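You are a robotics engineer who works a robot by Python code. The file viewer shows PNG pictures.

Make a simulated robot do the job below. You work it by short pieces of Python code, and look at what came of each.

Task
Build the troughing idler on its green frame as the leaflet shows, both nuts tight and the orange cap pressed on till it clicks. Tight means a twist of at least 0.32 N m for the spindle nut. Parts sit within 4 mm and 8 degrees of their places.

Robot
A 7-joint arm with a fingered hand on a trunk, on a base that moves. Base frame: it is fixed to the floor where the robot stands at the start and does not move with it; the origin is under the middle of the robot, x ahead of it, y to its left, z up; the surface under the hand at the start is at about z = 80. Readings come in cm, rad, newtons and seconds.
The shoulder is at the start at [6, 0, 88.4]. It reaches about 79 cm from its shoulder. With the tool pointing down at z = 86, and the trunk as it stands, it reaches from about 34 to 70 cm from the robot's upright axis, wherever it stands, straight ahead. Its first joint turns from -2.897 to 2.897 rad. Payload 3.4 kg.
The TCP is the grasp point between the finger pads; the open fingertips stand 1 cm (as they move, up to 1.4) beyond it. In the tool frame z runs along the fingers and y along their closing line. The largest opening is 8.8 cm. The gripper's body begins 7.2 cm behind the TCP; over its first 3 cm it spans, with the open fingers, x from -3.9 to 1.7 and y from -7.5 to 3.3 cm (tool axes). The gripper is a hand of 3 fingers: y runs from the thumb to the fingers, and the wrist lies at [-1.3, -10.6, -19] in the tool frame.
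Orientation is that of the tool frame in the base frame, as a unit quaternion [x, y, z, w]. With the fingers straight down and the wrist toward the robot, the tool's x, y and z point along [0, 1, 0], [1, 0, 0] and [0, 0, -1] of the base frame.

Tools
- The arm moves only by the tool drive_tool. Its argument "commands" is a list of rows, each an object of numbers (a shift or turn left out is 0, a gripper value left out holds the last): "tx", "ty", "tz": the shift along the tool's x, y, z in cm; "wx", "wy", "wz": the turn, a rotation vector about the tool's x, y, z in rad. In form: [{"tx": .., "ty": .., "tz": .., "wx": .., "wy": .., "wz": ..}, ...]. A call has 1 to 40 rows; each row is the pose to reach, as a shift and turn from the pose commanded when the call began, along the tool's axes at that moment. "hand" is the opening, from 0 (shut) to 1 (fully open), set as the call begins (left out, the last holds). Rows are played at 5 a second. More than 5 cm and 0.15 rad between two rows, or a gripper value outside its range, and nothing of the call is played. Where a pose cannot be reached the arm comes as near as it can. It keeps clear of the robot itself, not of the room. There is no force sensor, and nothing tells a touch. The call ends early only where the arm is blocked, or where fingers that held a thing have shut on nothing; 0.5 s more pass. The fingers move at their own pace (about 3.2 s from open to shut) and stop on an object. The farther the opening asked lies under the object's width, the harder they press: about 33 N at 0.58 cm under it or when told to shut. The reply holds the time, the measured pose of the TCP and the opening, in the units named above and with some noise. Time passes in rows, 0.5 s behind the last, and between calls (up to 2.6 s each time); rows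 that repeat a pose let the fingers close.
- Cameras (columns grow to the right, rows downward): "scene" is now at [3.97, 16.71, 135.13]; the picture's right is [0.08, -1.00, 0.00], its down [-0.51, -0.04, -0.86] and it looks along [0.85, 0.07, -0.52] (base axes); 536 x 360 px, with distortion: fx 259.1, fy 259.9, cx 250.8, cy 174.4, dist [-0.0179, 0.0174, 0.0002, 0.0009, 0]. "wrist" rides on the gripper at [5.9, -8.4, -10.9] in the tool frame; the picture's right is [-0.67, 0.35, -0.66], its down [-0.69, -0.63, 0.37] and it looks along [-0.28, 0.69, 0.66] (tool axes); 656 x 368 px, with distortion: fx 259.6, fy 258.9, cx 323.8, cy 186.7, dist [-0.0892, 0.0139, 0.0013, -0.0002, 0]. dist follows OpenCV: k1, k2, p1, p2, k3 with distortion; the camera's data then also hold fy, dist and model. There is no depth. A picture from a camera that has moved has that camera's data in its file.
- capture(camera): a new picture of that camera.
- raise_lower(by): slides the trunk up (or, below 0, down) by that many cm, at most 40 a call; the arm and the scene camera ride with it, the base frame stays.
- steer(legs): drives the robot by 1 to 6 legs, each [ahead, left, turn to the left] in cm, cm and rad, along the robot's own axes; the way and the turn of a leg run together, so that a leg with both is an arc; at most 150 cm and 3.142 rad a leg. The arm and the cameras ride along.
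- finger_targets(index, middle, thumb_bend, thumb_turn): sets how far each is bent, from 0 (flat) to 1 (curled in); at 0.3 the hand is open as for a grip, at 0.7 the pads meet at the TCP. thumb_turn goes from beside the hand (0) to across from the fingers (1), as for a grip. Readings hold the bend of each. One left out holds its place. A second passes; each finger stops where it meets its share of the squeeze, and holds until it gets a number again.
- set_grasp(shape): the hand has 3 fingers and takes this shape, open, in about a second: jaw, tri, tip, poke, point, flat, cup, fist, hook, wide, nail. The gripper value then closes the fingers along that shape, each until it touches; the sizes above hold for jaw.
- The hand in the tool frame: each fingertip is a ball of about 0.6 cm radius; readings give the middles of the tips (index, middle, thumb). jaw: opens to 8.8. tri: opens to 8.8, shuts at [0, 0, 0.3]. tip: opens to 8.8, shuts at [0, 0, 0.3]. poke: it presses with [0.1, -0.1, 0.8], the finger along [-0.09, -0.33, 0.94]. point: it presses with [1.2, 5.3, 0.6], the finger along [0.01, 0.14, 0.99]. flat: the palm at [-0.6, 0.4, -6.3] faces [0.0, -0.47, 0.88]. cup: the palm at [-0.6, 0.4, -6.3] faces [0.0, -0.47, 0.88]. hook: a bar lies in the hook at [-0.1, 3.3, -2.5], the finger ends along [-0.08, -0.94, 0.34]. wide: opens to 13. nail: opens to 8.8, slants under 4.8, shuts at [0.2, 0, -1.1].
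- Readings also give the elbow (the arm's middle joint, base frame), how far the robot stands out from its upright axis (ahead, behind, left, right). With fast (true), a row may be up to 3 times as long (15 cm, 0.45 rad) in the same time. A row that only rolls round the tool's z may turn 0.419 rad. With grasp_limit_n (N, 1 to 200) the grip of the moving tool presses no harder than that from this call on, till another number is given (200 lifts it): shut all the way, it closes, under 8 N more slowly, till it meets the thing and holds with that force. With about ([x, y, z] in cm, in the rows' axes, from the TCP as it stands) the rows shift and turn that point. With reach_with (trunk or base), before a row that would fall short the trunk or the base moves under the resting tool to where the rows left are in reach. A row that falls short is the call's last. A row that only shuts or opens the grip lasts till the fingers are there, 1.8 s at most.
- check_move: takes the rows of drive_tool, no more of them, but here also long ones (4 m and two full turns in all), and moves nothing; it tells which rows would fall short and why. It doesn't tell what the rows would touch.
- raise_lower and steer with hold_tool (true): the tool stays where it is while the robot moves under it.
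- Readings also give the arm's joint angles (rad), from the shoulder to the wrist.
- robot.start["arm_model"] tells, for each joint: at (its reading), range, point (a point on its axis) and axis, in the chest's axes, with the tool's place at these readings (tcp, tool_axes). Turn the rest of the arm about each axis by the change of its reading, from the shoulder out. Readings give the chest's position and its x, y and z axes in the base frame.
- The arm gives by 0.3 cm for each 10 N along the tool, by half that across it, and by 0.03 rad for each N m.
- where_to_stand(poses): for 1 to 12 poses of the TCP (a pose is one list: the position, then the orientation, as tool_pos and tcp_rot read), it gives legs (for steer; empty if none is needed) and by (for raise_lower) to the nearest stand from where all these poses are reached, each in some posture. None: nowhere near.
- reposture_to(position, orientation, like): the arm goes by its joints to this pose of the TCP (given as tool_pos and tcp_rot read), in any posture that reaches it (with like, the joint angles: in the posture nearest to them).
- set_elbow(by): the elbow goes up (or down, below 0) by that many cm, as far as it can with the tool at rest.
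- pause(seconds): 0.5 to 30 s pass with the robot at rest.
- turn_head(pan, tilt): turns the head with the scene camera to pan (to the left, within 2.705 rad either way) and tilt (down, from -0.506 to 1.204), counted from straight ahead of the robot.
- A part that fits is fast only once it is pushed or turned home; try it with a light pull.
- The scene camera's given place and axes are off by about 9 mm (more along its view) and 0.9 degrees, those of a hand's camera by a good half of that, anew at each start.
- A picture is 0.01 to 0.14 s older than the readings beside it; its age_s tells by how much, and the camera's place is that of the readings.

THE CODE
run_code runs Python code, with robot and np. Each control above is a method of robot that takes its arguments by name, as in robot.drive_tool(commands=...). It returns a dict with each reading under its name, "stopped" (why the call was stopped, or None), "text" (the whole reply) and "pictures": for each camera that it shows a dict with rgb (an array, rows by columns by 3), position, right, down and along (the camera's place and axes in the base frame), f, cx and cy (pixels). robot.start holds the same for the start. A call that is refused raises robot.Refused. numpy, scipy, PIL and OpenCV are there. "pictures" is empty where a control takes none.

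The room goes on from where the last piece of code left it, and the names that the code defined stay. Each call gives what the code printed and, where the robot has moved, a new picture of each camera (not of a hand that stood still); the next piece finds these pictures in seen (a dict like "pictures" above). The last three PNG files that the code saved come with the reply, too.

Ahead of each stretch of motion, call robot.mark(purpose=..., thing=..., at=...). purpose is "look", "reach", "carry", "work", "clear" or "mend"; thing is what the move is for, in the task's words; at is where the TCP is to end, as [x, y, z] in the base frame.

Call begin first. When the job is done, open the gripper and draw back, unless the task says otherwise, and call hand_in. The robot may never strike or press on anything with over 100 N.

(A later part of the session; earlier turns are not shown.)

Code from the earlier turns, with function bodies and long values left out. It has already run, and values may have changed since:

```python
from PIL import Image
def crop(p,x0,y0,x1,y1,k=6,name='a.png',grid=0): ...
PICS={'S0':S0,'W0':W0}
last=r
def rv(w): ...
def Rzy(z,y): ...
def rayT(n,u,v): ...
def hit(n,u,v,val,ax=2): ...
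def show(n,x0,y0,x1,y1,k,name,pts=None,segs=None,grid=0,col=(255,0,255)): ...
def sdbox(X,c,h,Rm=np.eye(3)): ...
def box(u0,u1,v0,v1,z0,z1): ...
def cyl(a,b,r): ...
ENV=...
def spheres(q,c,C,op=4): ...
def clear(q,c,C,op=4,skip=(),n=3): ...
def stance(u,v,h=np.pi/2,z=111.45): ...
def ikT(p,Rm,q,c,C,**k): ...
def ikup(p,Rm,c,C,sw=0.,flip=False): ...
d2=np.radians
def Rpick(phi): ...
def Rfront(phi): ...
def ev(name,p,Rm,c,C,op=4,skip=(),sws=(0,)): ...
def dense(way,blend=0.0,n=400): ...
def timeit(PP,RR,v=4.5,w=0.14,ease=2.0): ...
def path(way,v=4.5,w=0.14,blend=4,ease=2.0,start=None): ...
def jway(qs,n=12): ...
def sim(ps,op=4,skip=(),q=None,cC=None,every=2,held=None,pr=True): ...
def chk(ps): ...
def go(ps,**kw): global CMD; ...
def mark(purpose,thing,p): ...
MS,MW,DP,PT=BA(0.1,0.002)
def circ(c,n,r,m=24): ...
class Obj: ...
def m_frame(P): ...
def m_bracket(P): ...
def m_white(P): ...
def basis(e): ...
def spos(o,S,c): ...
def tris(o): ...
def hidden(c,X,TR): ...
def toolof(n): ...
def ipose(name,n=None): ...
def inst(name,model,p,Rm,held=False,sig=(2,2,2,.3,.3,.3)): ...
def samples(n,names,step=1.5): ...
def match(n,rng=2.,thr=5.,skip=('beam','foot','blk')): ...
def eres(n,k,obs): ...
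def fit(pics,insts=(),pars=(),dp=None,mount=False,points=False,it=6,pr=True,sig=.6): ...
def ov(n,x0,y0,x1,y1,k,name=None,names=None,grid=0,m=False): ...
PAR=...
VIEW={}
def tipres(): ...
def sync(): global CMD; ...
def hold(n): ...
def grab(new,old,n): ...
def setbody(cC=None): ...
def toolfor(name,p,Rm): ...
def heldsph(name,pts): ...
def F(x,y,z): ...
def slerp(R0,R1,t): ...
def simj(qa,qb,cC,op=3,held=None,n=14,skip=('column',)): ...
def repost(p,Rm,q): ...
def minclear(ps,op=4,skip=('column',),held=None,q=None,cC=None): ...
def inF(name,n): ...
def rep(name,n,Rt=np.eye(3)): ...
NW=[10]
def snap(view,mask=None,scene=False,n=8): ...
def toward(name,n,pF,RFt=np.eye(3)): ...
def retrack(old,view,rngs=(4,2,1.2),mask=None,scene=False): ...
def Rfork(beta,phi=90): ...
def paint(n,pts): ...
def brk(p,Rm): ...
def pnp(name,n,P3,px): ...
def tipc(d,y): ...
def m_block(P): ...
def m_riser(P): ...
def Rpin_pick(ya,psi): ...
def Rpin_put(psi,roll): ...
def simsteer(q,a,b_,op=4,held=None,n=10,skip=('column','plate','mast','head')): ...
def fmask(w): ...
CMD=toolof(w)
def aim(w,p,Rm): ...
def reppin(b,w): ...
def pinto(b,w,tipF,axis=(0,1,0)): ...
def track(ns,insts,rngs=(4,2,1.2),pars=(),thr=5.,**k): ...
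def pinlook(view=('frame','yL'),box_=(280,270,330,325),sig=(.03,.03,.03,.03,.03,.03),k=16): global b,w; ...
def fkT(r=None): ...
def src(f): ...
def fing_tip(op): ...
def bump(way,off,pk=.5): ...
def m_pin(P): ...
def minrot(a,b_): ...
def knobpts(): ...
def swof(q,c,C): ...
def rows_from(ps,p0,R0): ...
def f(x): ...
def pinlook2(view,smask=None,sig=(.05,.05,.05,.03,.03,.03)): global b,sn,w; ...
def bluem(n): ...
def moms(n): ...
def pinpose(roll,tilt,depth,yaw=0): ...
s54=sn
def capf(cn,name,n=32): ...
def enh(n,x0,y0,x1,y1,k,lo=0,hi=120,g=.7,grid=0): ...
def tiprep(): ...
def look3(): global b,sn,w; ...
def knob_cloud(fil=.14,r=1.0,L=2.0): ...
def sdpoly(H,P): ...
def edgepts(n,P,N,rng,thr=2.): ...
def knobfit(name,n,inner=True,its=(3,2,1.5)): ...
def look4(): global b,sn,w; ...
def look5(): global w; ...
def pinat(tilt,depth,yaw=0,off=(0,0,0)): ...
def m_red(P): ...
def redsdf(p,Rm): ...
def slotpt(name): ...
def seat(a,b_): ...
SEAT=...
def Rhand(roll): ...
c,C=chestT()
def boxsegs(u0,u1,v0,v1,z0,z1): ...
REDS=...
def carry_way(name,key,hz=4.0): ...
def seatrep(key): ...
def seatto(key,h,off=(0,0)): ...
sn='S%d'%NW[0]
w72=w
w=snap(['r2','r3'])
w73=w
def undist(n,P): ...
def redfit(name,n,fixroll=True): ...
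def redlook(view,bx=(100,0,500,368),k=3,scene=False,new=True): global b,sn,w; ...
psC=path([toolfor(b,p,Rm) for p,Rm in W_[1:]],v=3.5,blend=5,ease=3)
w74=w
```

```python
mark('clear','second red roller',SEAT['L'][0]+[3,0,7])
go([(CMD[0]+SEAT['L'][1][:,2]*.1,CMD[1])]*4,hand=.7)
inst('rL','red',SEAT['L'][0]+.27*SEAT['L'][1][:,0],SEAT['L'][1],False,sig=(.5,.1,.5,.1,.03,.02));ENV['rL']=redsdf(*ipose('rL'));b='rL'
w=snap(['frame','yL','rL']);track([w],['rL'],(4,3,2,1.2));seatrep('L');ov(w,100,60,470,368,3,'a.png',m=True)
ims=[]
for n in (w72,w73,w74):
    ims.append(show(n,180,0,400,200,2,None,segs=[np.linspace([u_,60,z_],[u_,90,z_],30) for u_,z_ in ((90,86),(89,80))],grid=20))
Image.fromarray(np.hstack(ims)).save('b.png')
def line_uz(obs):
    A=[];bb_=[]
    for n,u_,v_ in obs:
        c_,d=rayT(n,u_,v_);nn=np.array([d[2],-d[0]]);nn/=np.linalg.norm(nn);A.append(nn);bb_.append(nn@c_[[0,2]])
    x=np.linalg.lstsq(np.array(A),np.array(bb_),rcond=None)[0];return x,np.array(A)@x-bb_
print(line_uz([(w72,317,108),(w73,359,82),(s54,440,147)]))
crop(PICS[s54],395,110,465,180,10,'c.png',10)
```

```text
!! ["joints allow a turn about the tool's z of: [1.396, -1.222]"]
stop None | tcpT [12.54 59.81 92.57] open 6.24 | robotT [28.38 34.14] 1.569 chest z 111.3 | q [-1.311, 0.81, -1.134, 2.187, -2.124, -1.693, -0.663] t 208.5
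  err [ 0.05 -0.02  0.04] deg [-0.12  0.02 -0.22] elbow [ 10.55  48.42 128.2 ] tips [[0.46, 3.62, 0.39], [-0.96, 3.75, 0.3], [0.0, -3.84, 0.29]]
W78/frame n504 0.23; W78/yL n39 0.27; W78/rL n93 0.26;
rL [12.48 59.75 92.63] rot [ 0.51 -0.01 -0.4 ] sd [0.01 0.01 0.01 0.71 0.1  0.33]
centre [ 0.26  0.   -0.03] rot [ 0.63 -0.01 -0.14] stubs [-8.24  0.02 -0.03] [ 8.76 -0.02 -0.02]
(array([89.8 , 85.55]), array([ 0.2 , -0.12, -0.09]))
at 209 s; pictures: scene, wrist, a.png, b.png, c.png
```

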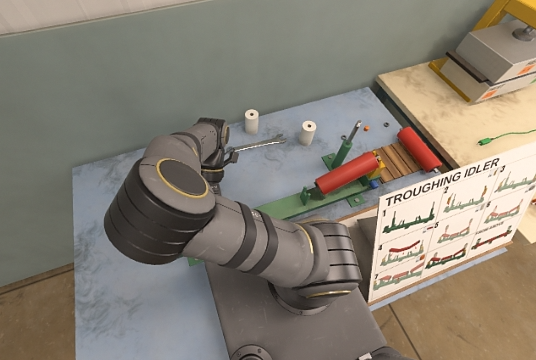

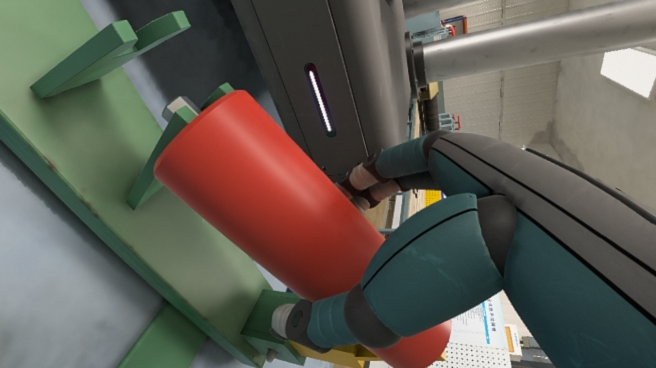

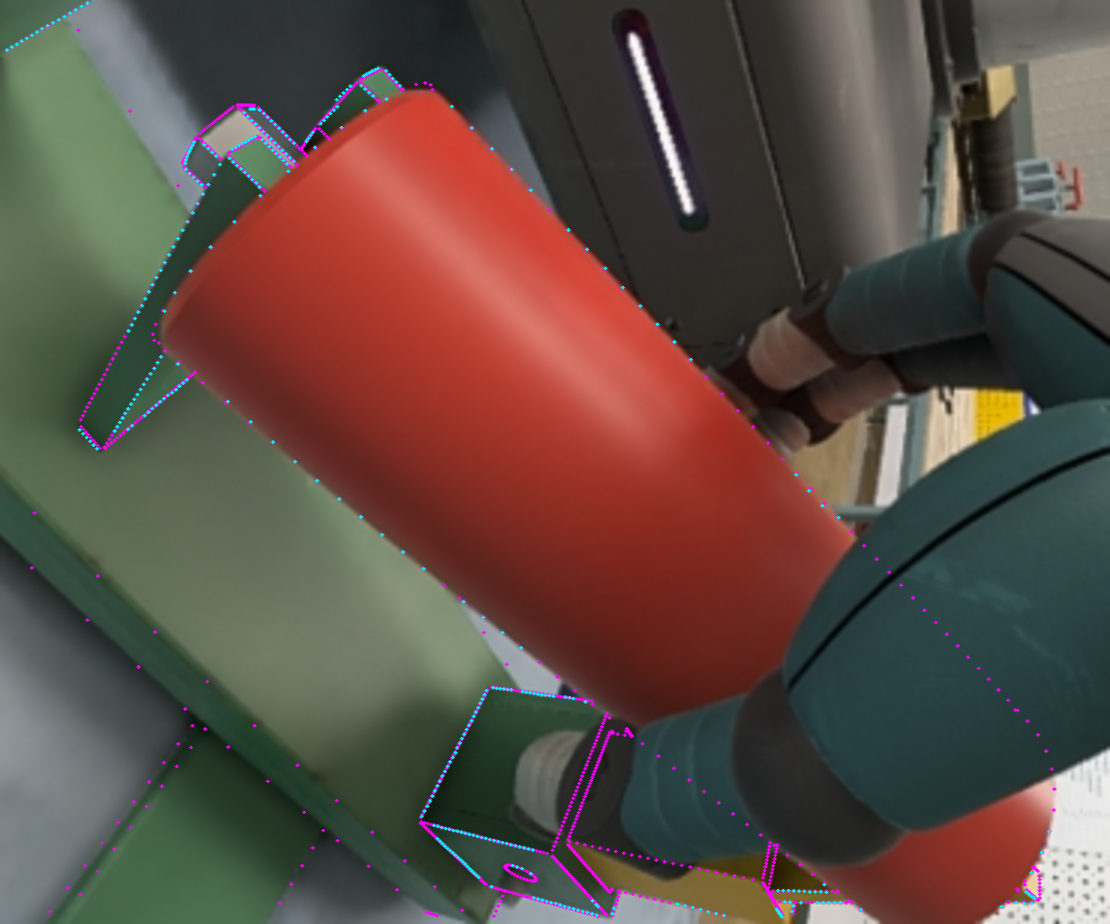

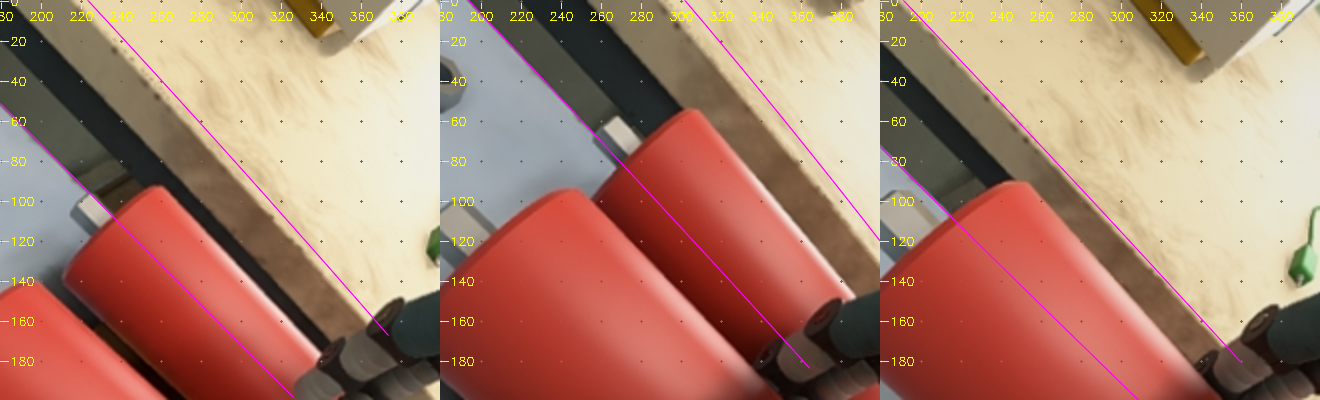

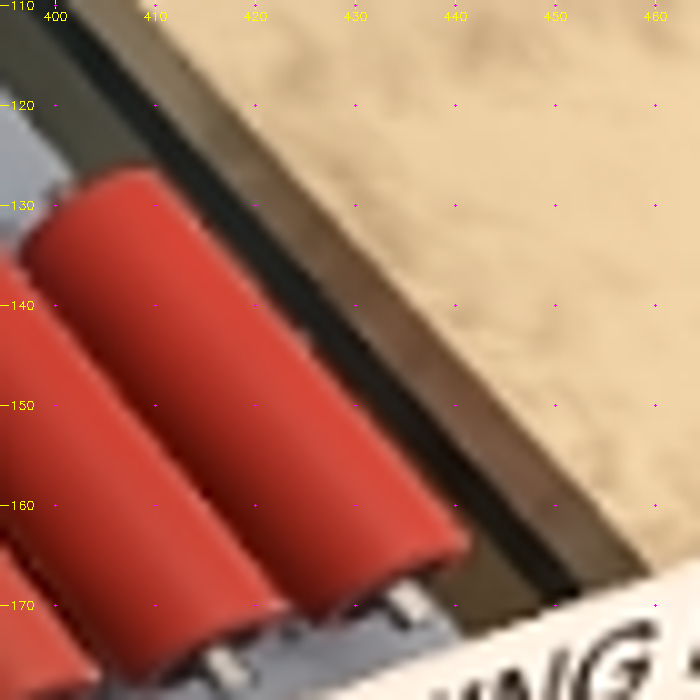

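```python
e_,res_=line_uz([(w72,317,108),(w72,248,32),(w73,359,82),(w73,301,11),(w74,234,47),(w74,320,141),(s54,440,145.3),(s54,420,122.7)]);print(e_,res_)
print([hit(n,u_,v_,e_[1]) for n,u_,v_ in [(w72,317,108),(w72,248,32),(w73,359,82),(w74,320,141),(s54,440,145.3),(s54,420,122.7),(s54,458,165.5)]])
ENV['cream']=box(e_[0]-.2,200,20,100,e_[1]-3.5,e_[1]+.1)
P3,RP3=ipose('r3');Rg=rv([0,0,np.pi/2])@Rhand(-3);gp=P3-Rg@[-.15,0,.05];hov=gp+[-.2,0,4.5]
p1=(CMD[0]-CMD[1][:,2]*6,CMD[1]);Rl=Rhand(0)
way=[p1,([40,59.5,103],rv([0,0,d2(8)])@Rl),([58,59.5,104],rv([0,0,d2(30)])@Rl),([74,62,101],rv([0,0,d2(68)])@Rl),(hov+[0,0,5],Rg),(hov,Rg)]
psA=path(way,v=4.5,blend=5,ease=2.5);qe=sim(psA,6.2,('column',),every=2);print(swof(qe,c,C));chk(psA)
sim(path([(gp,Rg)],v=1,start=(hov,Rg)),6,('column',),q=qe)
```

```text
[90.68 85.21] [ 0.06  0.06 -0.1  -0.03  0.15  0.02 -0.11 -0.05]
[array([90.8 , 67.35, 85.21]), array([90.8 , 75.71, 85.21]), array([90.4 , 67.43, 85.21]), array([90.71, 65.48, 85.21]), array([90.51, 61.43, 85.21]), array([90.6 , 71.56, 85.21]), array([90.45, 53.25, 85.21])]
0 [13.29 59.95 94.14] [-1.33  0.77 -1.19  2.19 -2.17 -1.71 -0.65] e0.0 dq0.05 [(0.7, 'rL', 'tip'), (3.1, 'plate', 'fing')] 
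2 [19.51 60.1  98.79] [-1.37  0.67 -1.41  2.21 -2.43 -1.76 -0.68] e0.0 dq0.15 [(5.0, 'plate', 'tip'), (5.8, 'rL', 'tip')] 
4 [ 28.28  59.84 100.6 ] [-1.33  0.67 -1.58  2.23 -2.68 -1.7  -0.79] e0.0 dq0.12 [(5.8, 'plate', 'tip'), (7.8, 'mast', 'upper')] 
6 [ 37.05  59.59 102.37] [-1.2   0.72 -1.68  2.21 -2.86 -1.59 -0.94] e0.0 dq0.10 [(7.0, 'plate', 'tip'), (7.9, 'leaf', 'sh')] 
8 [ 45.95  59.5  103.33] [-0.92  0.92 -1.71  2.14 -2.85 -1.45 -1.34] e0.0 dq0.21 [(7.9, 'leaf', 'sh'), (8.6, 'rR', 'tip')] 
10 [ 54.89  59.52 103.79] [-0.61  0.92 -1.64  2.01 -2.86 -1.26 -1.64] e0.0 dq0.15 [(5.3, 'rR', 'tip'), (5.4, 'spR', 'tip')] 
12 [ 62.92  60.27 103.08] [-0.35  0.87 -1.5   1.89 -2.86 -1.02 -1.9 ] e0.0 dq0.13 [(4.7, 'yR', 'tip'), (5.0, 'spR', 'fing')] 
14 [ 69.64  61.32 101.82] [-0.08  0.82 -1.31  1.77 -2.85 -0.79 -2.17] e0.0 dq0.14 [(7.9, 'leaf', 'sh'), (7.9, 'rR', 'tip')] 
16 [76.66 62.39 98.86] [ 0.26  0.83 -1.04  1.61 -2.8  -0.58 -2.48] e0.0 dq0.18 [(7.4, 'leaf', 'upper'), (11.0, 'mast', 'sh')] 
18 [83.18 63.35 92.9 ] [ 0.62  0.95 -0.72  1.38 -2.73 -0.38 -2.79] e0.0 dq0.17 [(4.4, 'leaf', 'upper'), (6.6, 'r3', 'tip')] 
20 [84.42 63.53 87.85] [ 0.71  1.07 -0.63  1.3  -2.7  -0.29 -2.84] e0.0 dq0.04 [(2.5, 'r3', 'tip'), (2.8, 'cream', 'tip')] 
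(np.float64(0.5468847559877738), array([ 46.13,  57.35, 121.17]))
every row is in reach
0 [84.44 63.53 87.4 ] [ 0.72  1.08 -0.63  1.3  -2.7  -0.28 -2.84] e0.0 dq0.01 [(2.1, 'r3', 'tip'), (2.5, 'cream', 'tip')] 
2 [84.52 63.53 85.6 ] [ 0.73  1.13 -0.61  1.28 -2.69 -0.26 -2.83] e0.0 dq0.02 [(1.0, 'r3', 'tip'), (1.7, 'cream', 'tip')] 
3 [84.56 63.53 84.7 ] [ 0.73  1.15 -0.61  1.26 -2.69 -0.25 -2.83] e0.0 dq0.02 [(0.6, 'r3', 'tip'), (1.6, 'cream', 'fing')] 
4 [84.6  63.53 83.8 ] [ 0.74  1.17 -0.6   1.25 -2.68 -0.24 -2.82] e0.0 dq0.02 [(0.4, 'r3', 'tip'), (0.9, 'cream', 'fing')] 
5 [84.62 63.53 83.35] [ 0.74  1.19 -0.6   1.24 -2.68 -0.23 -2.82] e0.0 dq0.01 [(0.4, 'r3', 'tip'), (0.6, 'cradle', 'tip')]
at 209 s; pictures: scene, wrist
```

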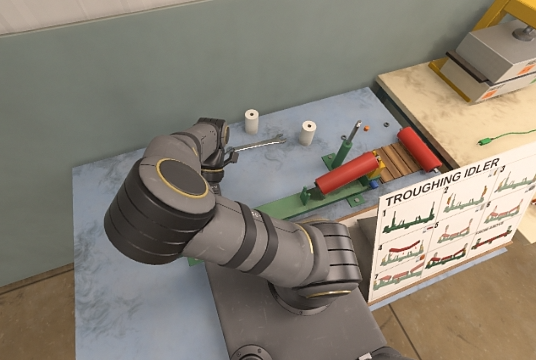

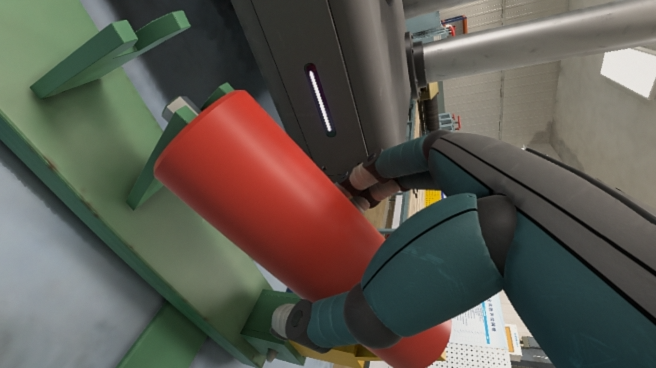

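```python
way=[p1,([40,59.5,103],slerp(CMD[1],Rg,.2)),([58,59.5,104],slerp(CMD[1],Rg,.42)),([74,62,101],slerp(CMD[1],Rg,.78)),(hov+[0,0,5],Rg),(hov,Rg)]
psA=path(way,v=4.5,blend=5,ease=2.5);qe=sim(psA,6.2,('column',),every=4);m=minclear(psA[1:],6.2);print(m);assert m['arm'][0]>1.2 and m['e']<.05
mark('reach','third red roller',gp)
go(psA);print(swof(np.array(last['joint angles']),c,C))
w=snap(['r3'],scene=True);sn='S%d'%NW[0];inst('r3b','red',*ipose('r3'),False,sig=(.05,.05,.05,.003,.15,.003));VIEW[w]=['r3b'];track([w],['r3b'],(5,3,2,1.2));print(DP[w]);ov(w,0,0,656,368,2,'a.png',m=True)
```

```text
0 [13.26 59.95 94.09] [-1.33  0.77 -1.19  2.19 -2.17 -1.71 -0.66] e0.0 dq0.05 [(0.7, 'rL', 'tip'), (3.1, 'plate', 'fing')] 
4 [ 27.74  59.86 100.49] [-1.17  0.63 -1.46  2.19 -2.69 -1.74 -0.98] e0.0 dq0.13 [(5.8, 'plate', 'tip'), (7.9, 'leaf', 'sh')] 
8 [ 44.88  59.5  103.27] [-0.72  0.91 -1.6   2.01 -2.85 -1.6  -1.7 ] e0.0 dq0.19 [(7.9, 'leaf', 'sh'), (8.6, 'rR', 'tip')] 
12 [ 62.07  60.14 103.23] [-0.24  0.92 -1.45  1.76 -2.85 -1.19 -2.12] e0.0 dq0.13 [(4.7, 'yR', 'tip'), (4.8, 'spR', 'fing')] 
16 [77.   62.44 98.62] [ 0.26  0.89 -1.08  1.55 -2.72 -0.64 -2.59] e0.0 dq0.16 [(7.3, 'leaf', 'upper'), (11.0, 'mast', 'sh')] 
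20 [84.42 63.53 87.85] [ 0.68  1.09 -0.68  1.3  -2.58 -0.3  -2.92] e0.0 dq0.04 [(2.5, 'r3', 'tip'), (2.8, 'cream', 'tip')] 
{'arm': (2.5, 'r3', 'tip', 19), 'held': (99,), 'e': np.float64(0.01), 'dq': np.float64(0.23), 'q': array([ 0.68,  1.09, -0.68,  1.3 , -2.58, -0.3 , -2.92])}
!! ["joints allow a turn about the tool's z of: [0.873, 0.0]"]
stop None | tcpT [84.53 63.47 88.02] open 6.23 | robotT [28.38 34.14] 1.569 chest z 111.32 | q [0.641, 1.126, -0.757, 1.3, -2.433, -0.333, -3.009] t 214.2
  err [ 0.1  -0.06  0.17] deg [ 0.09  0.08 -0.31] elbow [ 45.48  58.66 120.25] tips [[0.46, 3.62, 0.39], [-0.96, 3.75, 0.3], [0.0, -3.84, 0.29]]
(np.float64(0.6731414505886226), array([ 45.38,  58.65, 120.1 ]))
W79/r3b n126 0.19;
r3b [84.62 63.41 83.31] rot [0.2  0.88 0.1 ] sd [0.04 0.04 0.04 0.13 0.9  0.11]
[ 0.03 -0.07 -0.   -0.   -0.   -0.  ]
at 214 s; pictures: scene, wrist, a.png
```

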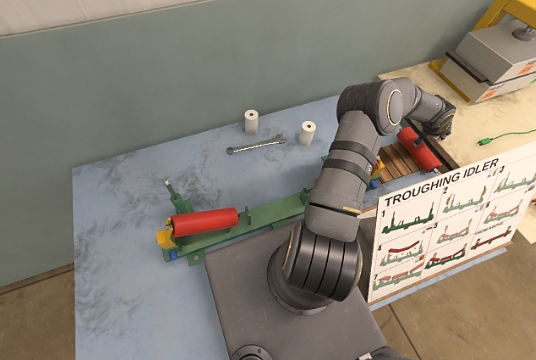

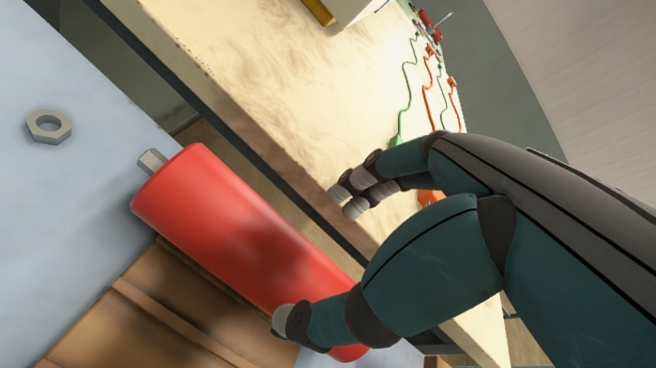

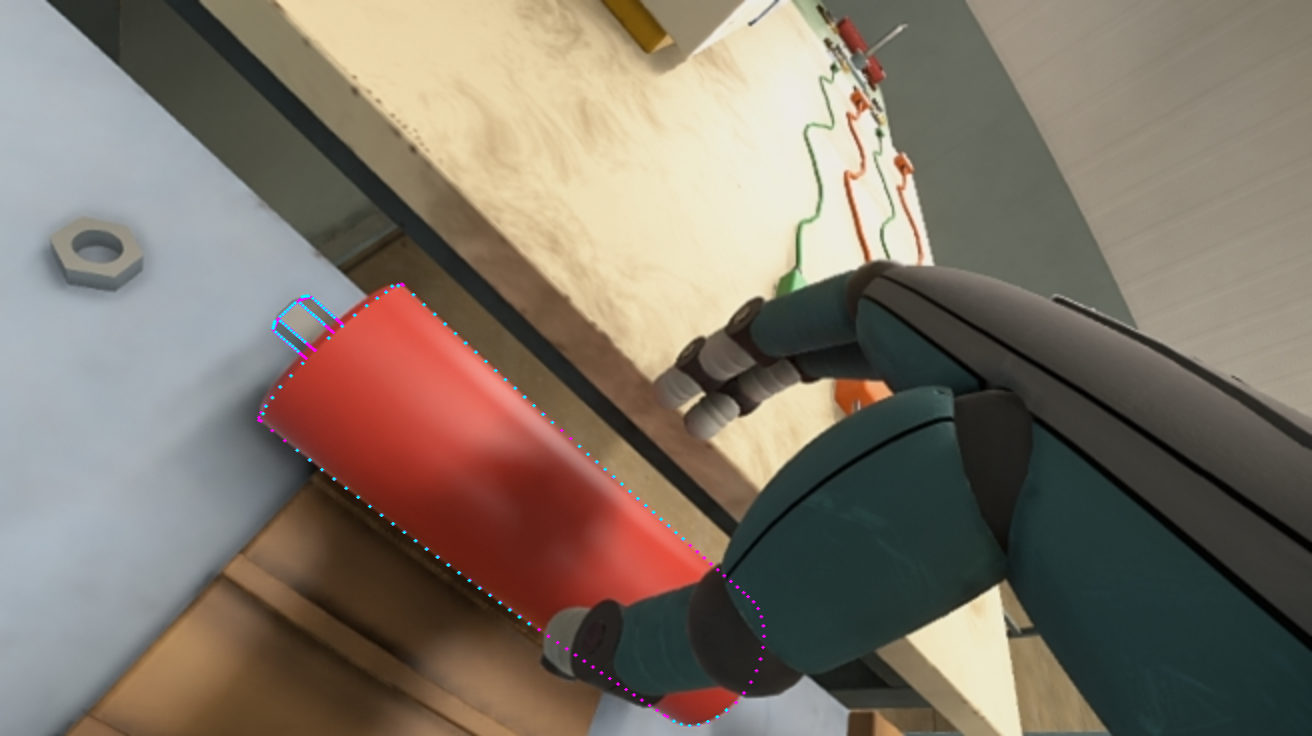

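```python
w79=w;P3,RP3=ipose('r3b');gp=P3-Rg@[-.15,0,.08];tg=aim(w,gp,Rg)
psB=path([(tg[0]-2.8*Rg[:,2],tg[1]),tg],v=.9,ease=2,blend=1);print(minclear(psB,5.95))
go(psB,hand=.66)
w=snap(['r3b']);track([w],[],(4,3,2,1.2));w80=w;pt,Rt=toolof(w);e_=Rt.T@(P3-pt)-[-.15,0,.1];print('off',e_);assert np.abs(e_).max()<.45
grab('r3_a','r3b',w);b='r3_a';inst(b,'red',[-.2,0,-.05],ipose(b)[1],True);ENV.pop('r3',None)
go([(CMD[0]+CMD[1]@(e_*.8),CMD[1])]*7,hand=0,grasp_limit_n=20)
mark('carry','third red roller',SEAT['C'][0])
go(path([(CMD[0]+[-.6,0,7],CMD[1])],v=2,ease=2.5))
redlook([],(0,0,500,368),2);w81=w
HRD=heldsph(b,REDS);Ry,ph_=carry_way(b,'C',5)
W_=[([76,61.5,101],Ry(58)),([60,58.5,104.5],Ry(22)),([42,59.7,102],Ry(4)),(ph_+[0,0,3],Ry(0)),(ph_,Ry(0,1))]
psC=path([toolfor(b,p,Rm) for p,Rm in W_],v=3.5,blend=5,ease=3);qe=sim(psC,5,('column',),held=HRD,every=3);print(minclear(psC,5,held=HRD));chk(psC)
```

```text
{'arm': (0.2, 'r3', 'tip', 5), 'held': (99,), 'e': np.float64(0.0), 'dq': np.float64(0.03), 'q': array([ 0.7 ,  1.21, -0.67,  1.25, -2.45, -0.25, -3.  ])}
!! ["joints allow a turn about the tool's z of: [0.873, 0.0]"]
stop None | tcpT [84.4  63.66 83.07] open 5.9 | robotT [28.38 34.14] 1.569 chest z 111.32 | q [0.681, 1.23, -0.702, 1.244, -2.405, -0.262, -3.011] t 216.0
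  err [-0.11 -0.05 -0.24] deg [-0.24 -0.01 -0.26] elbow [ 46.53  58.73 117.69] tips [[0.56, 3.49, 0.37], [-0.98, 3.52, 0.26], [0.01, -3.62, 0.33]]
W80/r3b n122 0.18;
off [-0.04  0.12 -0.24]
!! ["joints allow a turn about the tool's z of: [0.873, 0.0]"]
stop None | tcpT [84.53 63.67 83.3 ] open 4.07 | robotT [28.38 34.14] 1.569 chest z 111.32 | q [0.682, 1.229, -0.702, 1.241, -2.407, -0.265, -3.012] t 217.7
  err [-0.07 -0.01 -0.21] deg [-0.24 -0.01 -0.26] elbow [ 46.41  58.6  117.97] tips [[0.52, 2.74, 0.31], [-1.01, 2.81, 0.25], [-0.02, -2.89, 0.38]]
!! ["joints allow a turn about the tool's z of: [0.873, -0.175]"]
stop None | tcpT [84.27 63.52 90.15] open 3.95 | robotT [28.38 34.14] 1.569 chest z 111.32 | q [0.616, 1.065, -0.78, 1.332, -2.449, -0.365, -3.023] t 219.4
  err [ 0.27 -0.15 -0.36] deg [-0.35  0.03 -0.26] elbow [ 44.25  58.17 121.87] tips [[0.49, 2.66, 0.51], [-1.01, 2.81, 0.25], [-0.02, -2.89, 0.38]]
sil 205 0.53 [-0.05 -0.14  0.06]
W81/r3_81 n111 0.25;
r3_81 [-0.1  -0.05  0.12] rot [-0.95 -0.83  1.26] sd [0.01 0.01 0.01 0.7  0.13 0.1 ]
in hand [-0.1  -0.05  0.12] [-0.95 -0.83  1.26] [0. 0. 0. 0. 0. 0.]
0 [83.34 63.5  91.4 ] [ 0.56  1.04 -0.83  1.38 -2.45 -0.38 -2.97] e0.0 dq0.06 [(4.3, 'leaf', 'upper'), (6.6, 'cream', 'tip')] (5.1, 'riser')
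3 [78.01 62.08 98.5 ] [ 0.2   1.04 -1.23  1.53 -2.54 -0.69 -2.49] e0.0 dq0.16 [(7.2, 'leaf', 'upper'), (11.1, 'mast', 'sh')] (8.0, 'sup')
6 [ 69.19  60.24 102.63] [-0.12  1.08 -1.5   1.71 -2.63 -1.03 -2.1 ] e0.0 dq0.12 [(7.7, 'leaf', 'sh'), (8.5, 'rR', 'tip')] (4.6, 'yR')
9 [ 59.12  58.75 104.22] [-0.4   1.14 -1.68  1.89 -2.68 -1.33 -1.8 ] e0.0 dq0.10 [(5.0, 'rR', 'tip'), (5.3, 'yR', 'tip')] (3.3, 'rR')
12 [ 48.88  59.22 103.06] [-0.72  1.22 -1.75  2.06 -2.65 -1.55 -1.57] e0.0 dq0.10 [(7.3, 'rR', 'tip'), (7.7, 'leaf', 'sh')] (2.4, 'rR')
15 [ 38.97  59.67 100.35] [-1.02  1.32 -1.74  2.19 -2.53 -1.75 -1.32] e0.0 dq0.10 [(6.0, 'plate', 'tip'), (7.7, 'leaf', 'sh')] (4.2, 'rR')
18 [32.08 59.7  94.73] [-1.23  1.41 -1.59  2.26 -2.31 -1.82 -1.1 ] e0.0 dq0.07 [(3.5, 'plate', 'fing'), (7.7, 'leaf', 'sh')] (1.3, 'forkR')
19 [32.08 59.7  93.58] [-1.22  1.43 -1.55  2.27 -2.28 -1.8  -1.09] e0.0 dq0.04 [(3.3, 'plate', 'fing'), (7.4, 'forkL', 'tip')] (0.4, 'forkL')
{'arm': (3.3, 'plate', 'fing', 19), 'held': (0.4, 'forkL', 19), 'e': np.float64(0.01), 'dq': np.float64(0.18), 'q': array([-1.22,  1.43, -1.55,  2.27, -2.28, -1.8 , -1.09])}
every row is in reach
at 219 s; pictures: scene, wrist, a.png
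```

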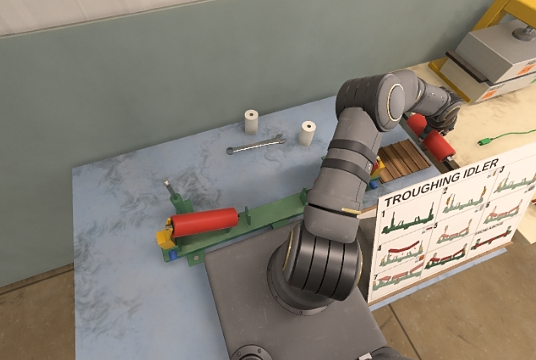

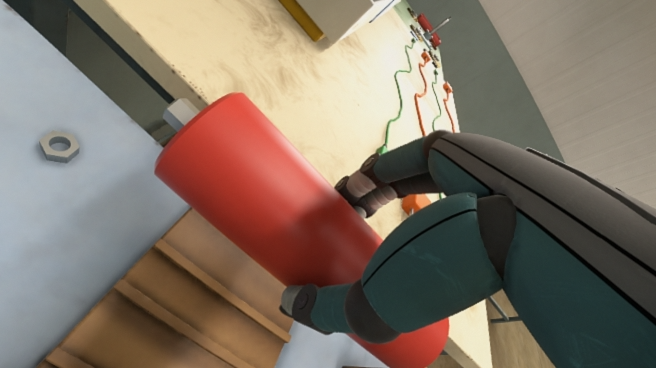

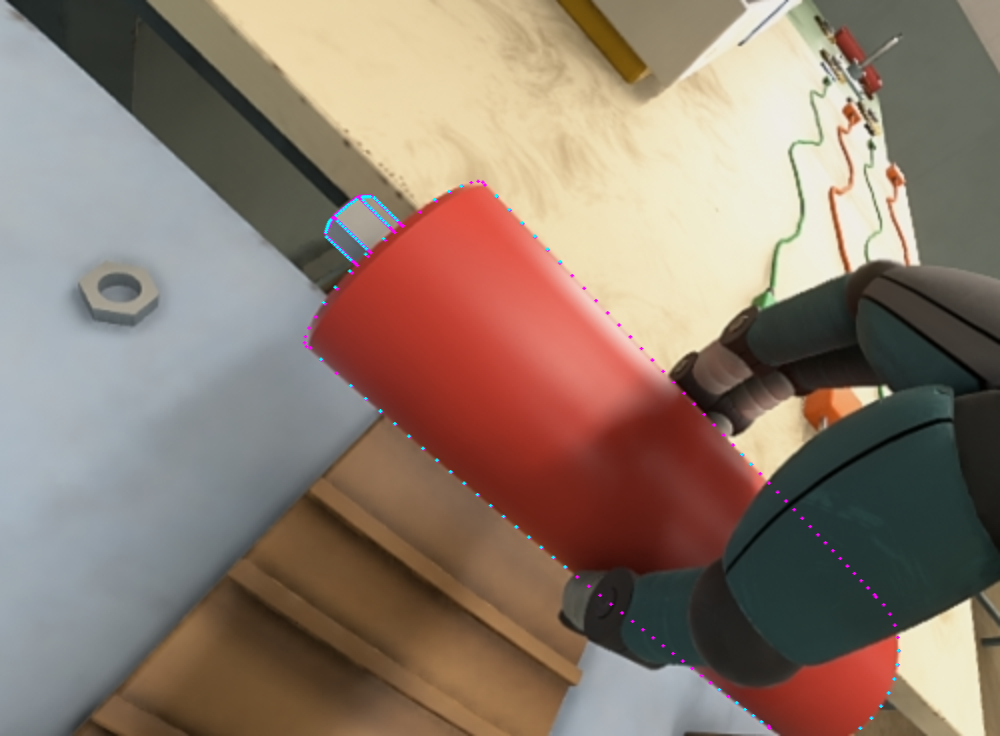

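```python
W_[-1]=(ph_+[0,0,.3],Ry(0,1));psC=path([toolfor(b,p,Rm) for p,Rm in W_],v=3.5,blend=5,ease=3)
go(psC);print(swof(np.array(last['joint angles']),c,C))
redlook(['frame','yL','yR2','rR','rL'],(0,0,656,368),2,scene=True);seatrep('C')
```

```text
!! ["joints allow a turn about the tool's z of: [1.745, -1.222]"]
stop None | tcpT [32.04 59.58 93.76] open 3.94 | robotT [28.38 34.14] 1.569 chest z 111.42 | q [-1.213, 1.37, -1.539, 2.264, -2.304, -1.768, -1.068] t 224.0
  err [-0.04 -0.12 -0.12] deg [ 0.02  0.09 -0.21] elbow [  5.93  52.61 116.46] tips [[0.49, 2.66, 0.51], [-1.05, 2.8, 0.24], [-0.02, -2.89, 0.38]]
(np.float64(1.3687425917046134), array([  6.06,  52.59, 116.27]))
sil 204 0.29 [-0.07 -0.11 -0.05]
W82/r3_82 n124 0.18; W82/frame n322 0.28; W82/rR n56 0.28; W82/rL n23 0.18;
r3_82 [-0.1  -0.08  0.09] rot [-0.2  -0.15 -0.83] sd [0.01 0.01 0.01 0.67 0.1  0.08]
in hand [-0.1  -0.08  0.09] [-0.2  -0.15 -0.83] [ 0.03 -0.08 -0.07 -0.    0.    0.  ]
centre [ 0.   -0.13  5.12] rot [-0.54  0.34  0.73] stubs [-8.5  -0.24  5.17] [ 8.5  -0.02  5.07]
at 224 s; pictures: scene, wrist, a.png
```

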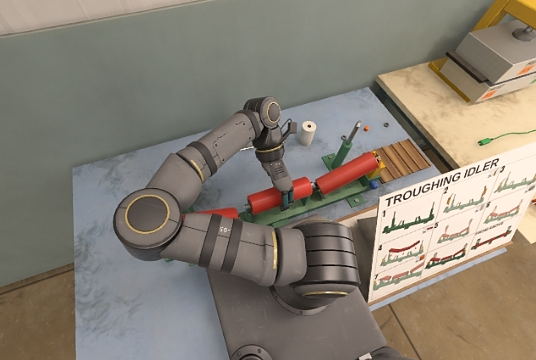

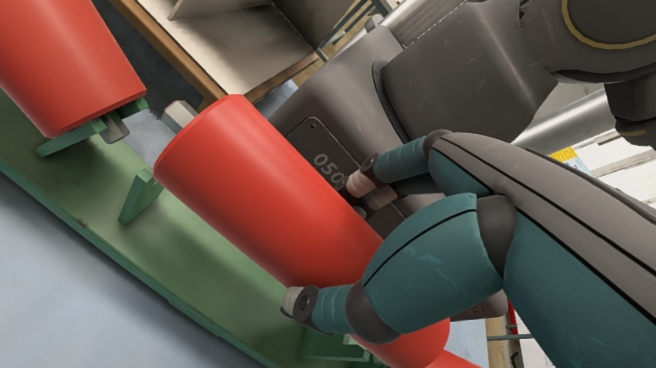

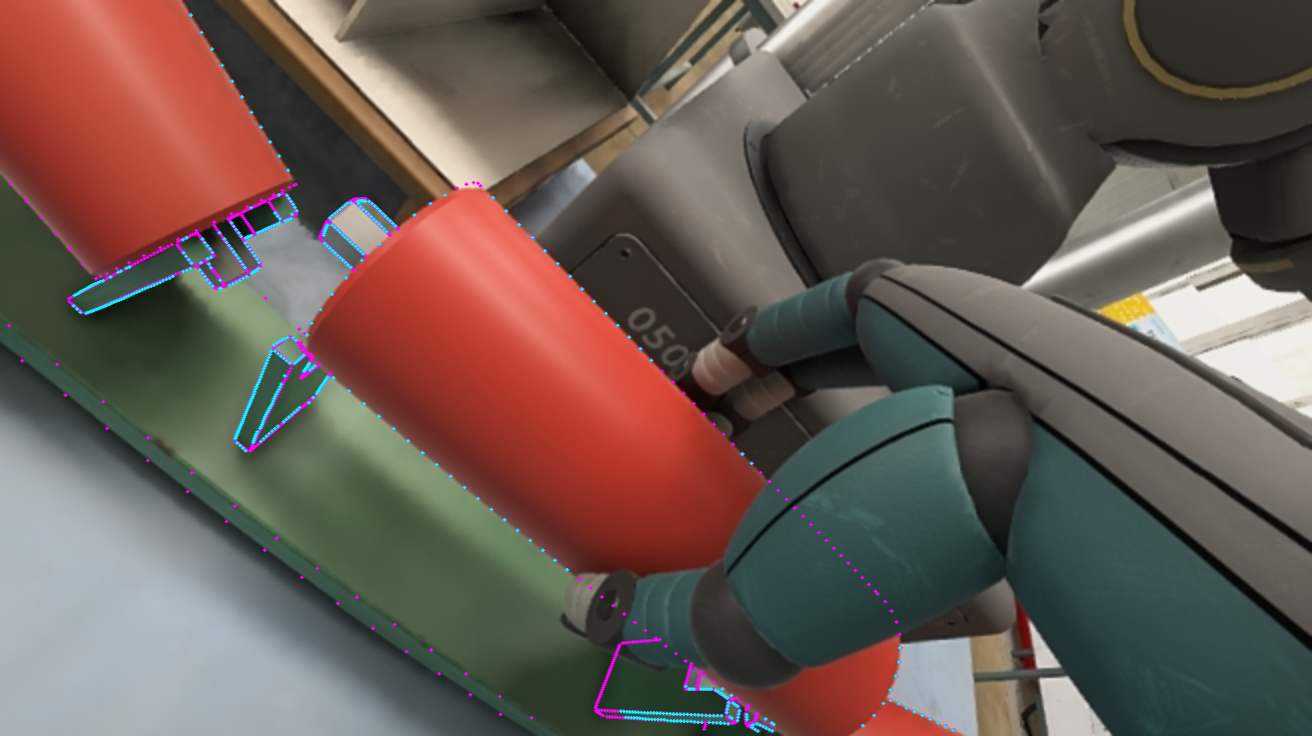

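```python
s82=sn
go(path([seatto('C',4.3),seatto('C',2.5)],v=.7,blend=.5,ease=1.5))
redlook(['frame','rR','rL'],(0,0,656,368),2);seatrep('C')
p,Rm=ipose(b,w);e_=SEAT['C'][1].T@(p-SEAT['C'][0]);assert abs(e_[0])<.25 and abs(e_[1])<.3 and e_[2]<2.9
go(path([seatto('C',2.0),seatto('C',-.15)],v=.45,blend=.3,ease=1.5))
redlook(['frame','rR','rL'],(0,0,656,368),2,scene=True);seatrep('C')
```

```text
!! ["joints allow a turn about the tool's z of: [1.745, -1.222]"]
stop None | tcpT [32.11 59.91 91.28] open 3.94 | robotT [28.38 34.14] 1.569 chest z 111.41 | q [-1.196, 1.391, -1.463, 2.26, -2.231, -1.721, -1.037] t 226.2
  err [0.03 0.09 0.02] deg [-0.14  0.08  0.16] elbow [  5.83  52.99 115.76] tips [[0.49, 2.66, 0.51], [-1.05, 2.8, 0.24], [-0.02, -2.89, 0.38]]
sil 201 0.35 [-0.11 -0.18 -0.18]
W83/r3_83 n102 0.24; W83/frame n278 0.32; W83/rR n68 0.48; W83/rL n17 0.17;
r3_83 [-0.15 -0.2  -0.04] rot [-0.39 -1.03  0.98] sd [0.01 0.02 0.03 0.72 0.19 0.16]
in hand [-0.15 -0.2  -0.04] [-0.39 -1.03  0.98] [ 0.08 -0.08 -0.04 -0.    0.    0.  ]
centre [0.02 0.22 2.76] rot [-0.49  0.96 -0.87] stubs [-8.48  0.35  2.9 ] [8.52 0.09 2.62]
!! ["joints allow a turn about the tool's z of: [1.745, -1.222]"]
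stop None | tcpT [31.98 59.6  88.51] open 3.96 | robotT [28.38 34.14] 1.569 chest z 111.43 | q [-1.208, 1.436, -1.386, 2.272, -2.143, -1.669, -1.025] t 228.0
  err [-0.08 -0.    0.16] deg [ 0.21  0.15 -0.07] elbow [  5.59  52.55 114.66] tips [[0.5, 2.6, 0.36], [-0.97, 2.6, 0.25], [-0.02, -2.98, 0.25]]
sil 224 0.46 [-0.07 -0.25 -0.2 ]
W84/r3_84 n65 0.15; W84/frame n386 0.36; W84/rR n57 0.87; W84/rL n40 0.36;
r3_84 [-0.09 -0.22 -0.06] rot [ 2.15  0.26 -0.25] sd [0.01 0.01 0.01 1.06 0.12 0.13]
in hand [-0.09 -0.22 -0.06] [ 2.15  0.26 -0.25] [ 0.12  0.04 -0.14 -0.   -0.    0.  ]
centre [-0.02 -0.02  0.02] rot [ 2.4  -0.13  0.17] stubs [-8.52 -0.04  0.  ] [8.48 0.01 0.04]
at 228 s; pictures: scene, wrist, a.png
```

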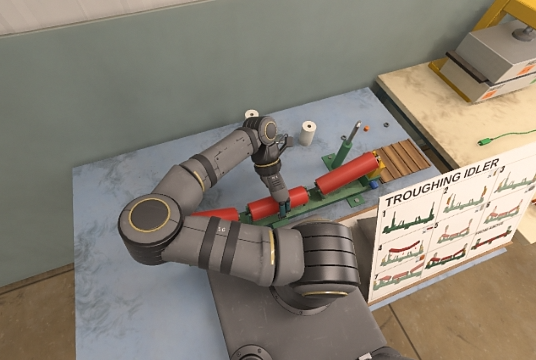

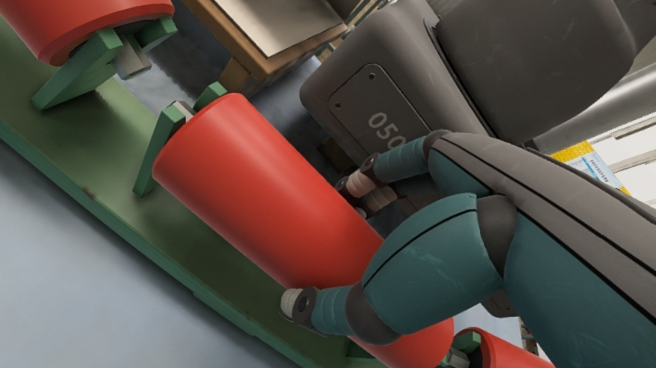

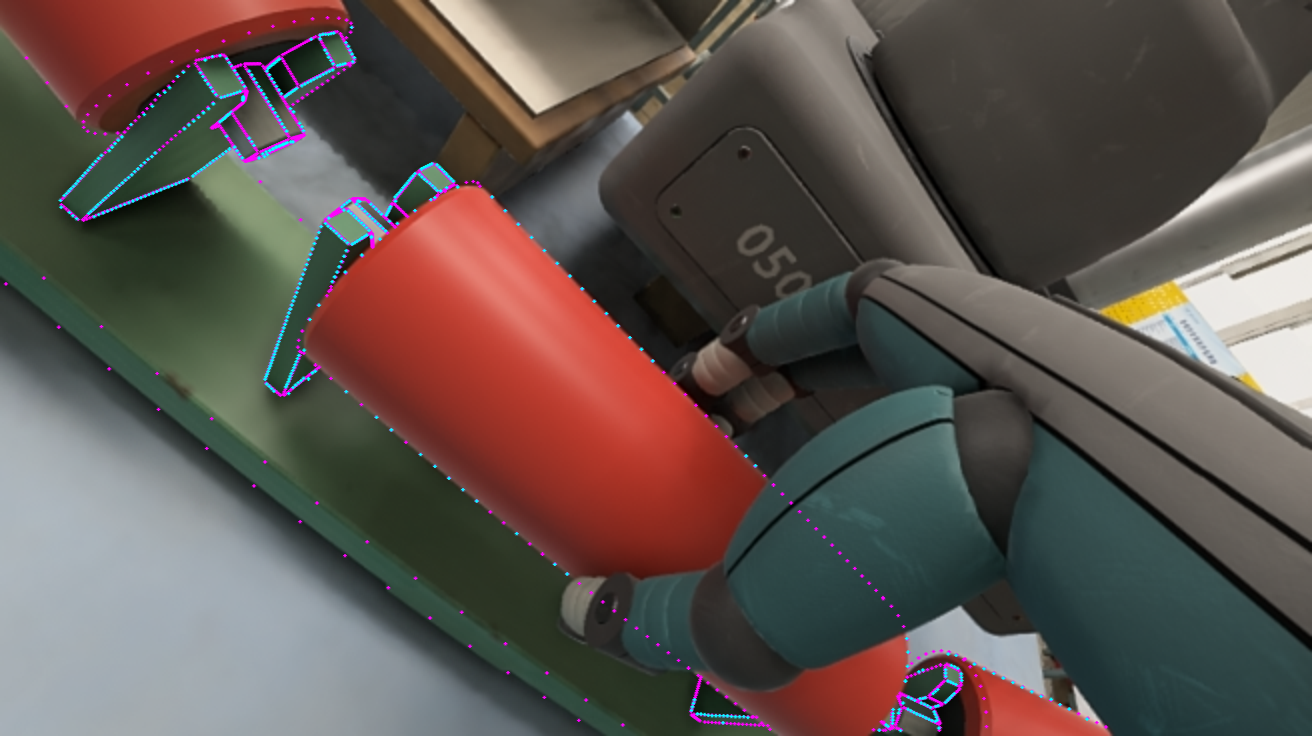

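```python
mark('clear','third red roller',SEAT['C'][0]+[0,0,7])
go([(CMD[0]+[0,.1,.15],CMD[1])]*4,hand=.7)
inst('rC','red',SEAT['C'][0],SEAT['C'][1],False,sig=(.5,.1,.5,.1,.03,.02));ENV['rC']=redsdf(*ipose('rC'));b='rC'
w=snap(['frame','rR','rL','rC']);track([w],['rC'],(4,3,2,1.2));seatrep('C')
def Rdown(az): return Rzy([0,0,-1],[np.cos(d2(az)),np.sin(d2(az)),0])
SPL=F(-PAR['post_x'],PAR['post_y'],PAR['post_z']);SPR=F(PAR['post_x'],PAR['post_y'],PAR['post_z']);print(SPL,SPR)
PW1=ipose('wh1')[0];Rg=Rdown(140);gp=PW1+[0,0,6.2]-Rg@[-.15,0,0];hov=gp+[0,0,4.5]
way=[(CMD[0]+[0,0,6.5],CMD[1]),([33,73,97],Rdown(-160)),(hov+[0,-3,3],Rg),(hov,Rg)]
psA=path(way,v=4.5,blend=4,ease=2.5);qe=sim(psA,6.2,('column',),every=2);print(swof(qe,c,C));chk(psA)
qe=sim([(gp,Rg)],6.2,('column',),q=qe)
WHS=[[0,0,z_,2.3] for z_ in (2.2,4,5.8)]+[[1.8*np.cos(a),1.8*np.sin(a),.45,.55] for a in np.arange(8)*np.pi/4]
HW=np.array([[-.15+x_,y_,6.2-z_,r_] for x_,y_,z_,r_ in WHS]);Rp=Rdown(195)
psC=path([(gp+[0,-1,8],Rg),([20,78,107],Rdown(170)),(SPL+[0,0,9.6+2+6.2+1],Rp),(SPL+[0,0,9.6+1.5+6.2],Rp)],v=3.5,blend=5,start=(gp,Rg));qe=sim(psC,4.5,('column','wh1'),q=qe,held=HW);print(swof(qe,c,C))
qe=sim([(SPL+[0,0,z_],Rp) for z_ in (14,10,6.2)],4.5,('column','wh1'),q=qe,every=1)
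```

```text
!! ["joints allow a turn about the tool's z of: [1.745, -1.222]"]
stop None | tcpT [32.12 59.72 88.24] open 6.38 | robotT [28.39 34.14] 1.569 chest z 111.41 | q [-1.208, 1.436, -1.384, 2.269, -2.142, -1.665, -1.025] t 229.2
  err [ 0.06  0.02 -0.26] deg [0.32 0.19 0.14] elbow [  5.54  52.94 114.36] tips [[0.49, 3.68, 0.43], [-0.88, 3.6, 0.29], [0.09, -3.85, 0.36]]
W85/frame n372 0.39; W85/rR n56 0.71; W85/rL n40 0.27; W85/rC n65 0.15;
rC [31.97 59.75 88.48] rot [ 5.59 -0.14  0.18] sd [0.01 0.01 0.01 1.05 0.12 0.13]
centre [-0.01  0.01  0.02] rot [ 5.59 -0.13  0.18] stubs [-8.51 -0.02  0.  ] [8.49 0.03 0.04]
[ 6.99 68.28 92.94] [56.99 68.24 92.94]
0 [32.06 59.7  90.25] [-1.22  1.42 -1.44  2.28 -2.2  -1.69 -1.03] e0.0 dq0.06 [(0.8, 'rC', 'tip'), (2.8, 'plate', 'fing')] 
2 [32.18 61.43 95.26] [-1.14  1.37 -1.58  2.19 -2.29 -1.85 -0.95] e0.0 dq0.09 [(3.7, 'rC', 'tip'), (4.8, 'plate', 'fing')] 
4 [32.39 64.36 95.7 ] [-0.97  1.37 -1.58  2.07 -2.2  -1.98 -0.74] e0.0 dq0.11 [(3.9, 'rC', 'tip'), (7.2, 'forkL', 'tip')] 
6 [32.6  67.28 96.14] [-0.84  1.27 -1.52  1.97 -2.12 -2.01 -0.45] e0.0 dq0.16 [(5.5, 'rC', 'tip'), (7.9, 'forkL', 'tip')] 
8 [32.8  70.21 96.58] [-0.73  1.19 -1.47  1.89 -2.01 -2.01 -0.15] e0.0 dq0.15 [(8.0, 'leaf', 'sh'), (8.0, 'rC', 'tip')] 
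10 [33.11 73.33 96.83] [-0.65  1.17 -1.45  1.83 -1.85 -2.    0.13] e0.0 dq0.14 [(8.0, 'leaf', 'sh'), (10.9, 'mast', 'sh')] 
12 [33.92 77.46 96.1 ] [-0.56  1.19 -1.4   1.74 -1.67 -1.95  0.42] e0.0 dq0.15 [(8.0, 'leaf', 'sh'), (10.9, 'mast', 'sh')] 
14 [34.8  81.71 95.24] [-0.49  1.21 -1.36  1.65 -1.51 -1.85  0.7 ] e0.0 dq0.14 [(8.0, 'leaf', 'sh'), (10.0, 'wh1', 'tip')] 
16 [35.68 85.97 94.38] [-0.45  1.23 -1.32  1.58 -1.38 -1.7   0.97] e0.0 dq0.13 [(6.1, 'wh1', 'tip'), (8.0, 'leaf', 'sh')] 
18 [36.37 91.08 91.94] [-0.38  1.3  -1.27  1.42 -1.28 -1.53  1.21] e0.0 dq0.11 [(2.7, 'wall', 'fing'), (3.0, 'wh1', 'tip')] 
19 [36.37 92.32 90.7 ] [-0.34  1.33 -1.24  1.34 -1.26 -1.5   1.24] e0.0 dq0.08 [(1.4, 'wall', 'fing'), (2.1, 'wh1', 'tip')] 
(np.float64(1.167829865547006), array([ 23.38,  65.59, 116.23]))
every row is in reach
0 [36.37 92.32 86.2 ] [-0.31  1.41 -1.18  1.32 -1.21 -1.44  1.19] e0.0 dq0.08 [(0.8, 'wh1', 'tip'), (1.4, 'wall', 'fing')] 
0 [36.37 92.11 87.84] [-0.33  1.38 -1.2   1.34 -1.23 -1.47  1.2 ] e0.0 dq0.03 [(2.0, 'wall', 'fing'), (6.9, 'table', 'tip')] (1.5, 'table')
2 [35.31 90.57 94.08] [-0.42  1.25 -1.3   1.45 -1.31 -1.56  1.21] e0.0 dq0.06 [(3.6, 'wall', 'fing'), (8.0, 'leaf', 'sh')] (5.7, 'wall')
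4 [31.36 87.24 98.12] [-0.59  1.15 -1.38  1.61 -1.4  -1.66  1.13] e0.0 dq0.09 [(7.3, 'wall', 'fing'), (8.0, 'leaf', 'sh')] (9.0, 'wall')
6 [ 26.97  83.67 101.55] [-0.78  1.06 -1.48  1.74 -1.5  -1.73  1.07] e0.0 dq0.10 [(8.0, 'leaf', 'sh'), (10.9, 'mast', 'sh')] (12.6, 'wall')
8 [ 22.57  80.09 104.97] [-0.98  0.99 -1.6   1.83 -1.59 -1.8   1.04] e0.0 dq0.10 [(8.0, 'leaf', 'sh'), (10.8, 'mast', 'upper')] (16.2, 'wall')
10 [ 17.83  76.39 107.72] [-1.2   0.95 -1.71  1.89 -1.66 -1.86  1.02] e0.0 dq0.11 [(8.0, 'leaf', 'sh'), (9.0, 'mast', 'upper')] (10.8, 'spL')
12 [ 12.76  72.59 109.64] [-1.41  0.94 -1.8   1.92 -1.7  -1.91  1.02] e0.0 dq0.11 [(6.5, 'mast', 'upper'), (7.3, 'spL', 'tip')] (4.6, 'spL')
14 [  7.62  68.75 111.22] [-1.61  0.94 -1.86  1.91 -1.71 -1.96  1.04] e0.0 dq0.09 [(4.0, 'mast', 'upper'), (7.8, 'spL', 'tip')] (2.3, 'spL')
15 [  6.99  68.28 110.24] [-1.63  0.96 -1.84  1.93 -1.7  -1.94  1.02] e0.0 dq0.02 [(3.7, 'mast', 'upper'), (7.1, 'spL', 'tip')] (1.3, 'spL')
(np.float64(1.096341762567802), array([  7.85,  42.5 , 126.93]))
0 [  6.99  68.28 106.94] [-1.62  0.99 -1.77  2.   -1.66 -1.89  0.96] e0.0 dq0.07 [(3.7, 'mast', 'upper'), (4.0, 'spL', 'tip')] 
1 [  6.99  68.28 102.94] [-1.61  1.03 -1.68  2.06 -1.61 -1.83  0.89] e0.0 dq0.09 [(1.7, 'spL', 'tip'), (3.9, 'mast', 'upper')] 
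2 [ 6.99 68.28 99.14] [-1.58  1.07 -1.58  2.1  -1.54 -1.78  0.82] e0.0 dq0.10 [(1.7, 'spL', 'tip'), (4.2, 'mast', 'upper')]
at 229 s; pictures: scene, wrist
```

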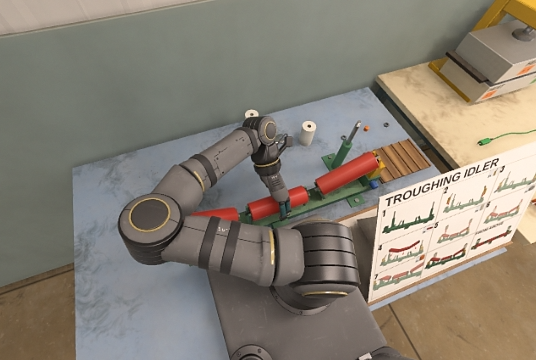

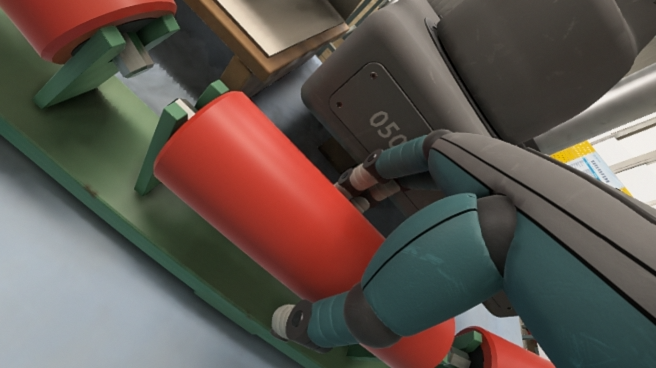

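```python
Rg=Rdown(155);gp=PW1+[0,0,6.2]-Rg@[-.15,0,0];hov=gp+[0,0,4.2]
way=[(CMD[0]+[0,0,6.5],CMD[1]),([33,73,96],Rdown(-150)),(hov+[0,-3,3],Rg),(hov,Rg)]
psA=path(way,v=4.5,blend=4,ease=2.5);m=minclear(psA[1:],6.4);print(m);assert m['arm'][0]>1.2 and m['e']<.05
mark('reach','first white roller',gp)
go(psA);print(swof(np.array(last['joint angles']),c,C))
w=snap(['wh1','frame'],scene=True);sn='S%d'%NW[0];track([w],[],(5,3,2,1.2),thr=3);print(DP[w]);ov(w,150,130,420,368,4,'a.png',m=True)
```

```text
{'arm': (1.9, 'wh1', 'tip', 16), 'held': (99,), 'e': np.float64(0.0), 'dq': np.float64(0.16), 'q': array([-0.22,  1.37, -1.21,  1.14, -1.33, -1.62,  1.11])}
!! ["joints allow a turn about the tool's z of: [1.745, -0.524]"]
stop None | tcpT [36.61 92.23 90.26] open 6.32 | robotT [28.38 34.14] 1.569 chest z 111.33 | q [-0.143, 1.23, -0.962, 1.134, -1.566, -1.48, 1.096] t 233.2
  err [ 0.21 -0.07 -0.14] deg [-0.07 -0.09 -0.04] elbow [ 27.82  65.75 118.29] tips [[0.49, 3.68, 0.43], [-0.91, 3.65, 0.24], [0.09, -3.85, 0.36]]
(np.float64(0.8844486531262773), array([ 28.  ,  65.73, 118.01]))
W86/wh1 n153 0.10;
[-0.19 -0.18  0.01 -0.    0.    0.  ]
at 233 s; pictures: scene, wrist, a.png
```

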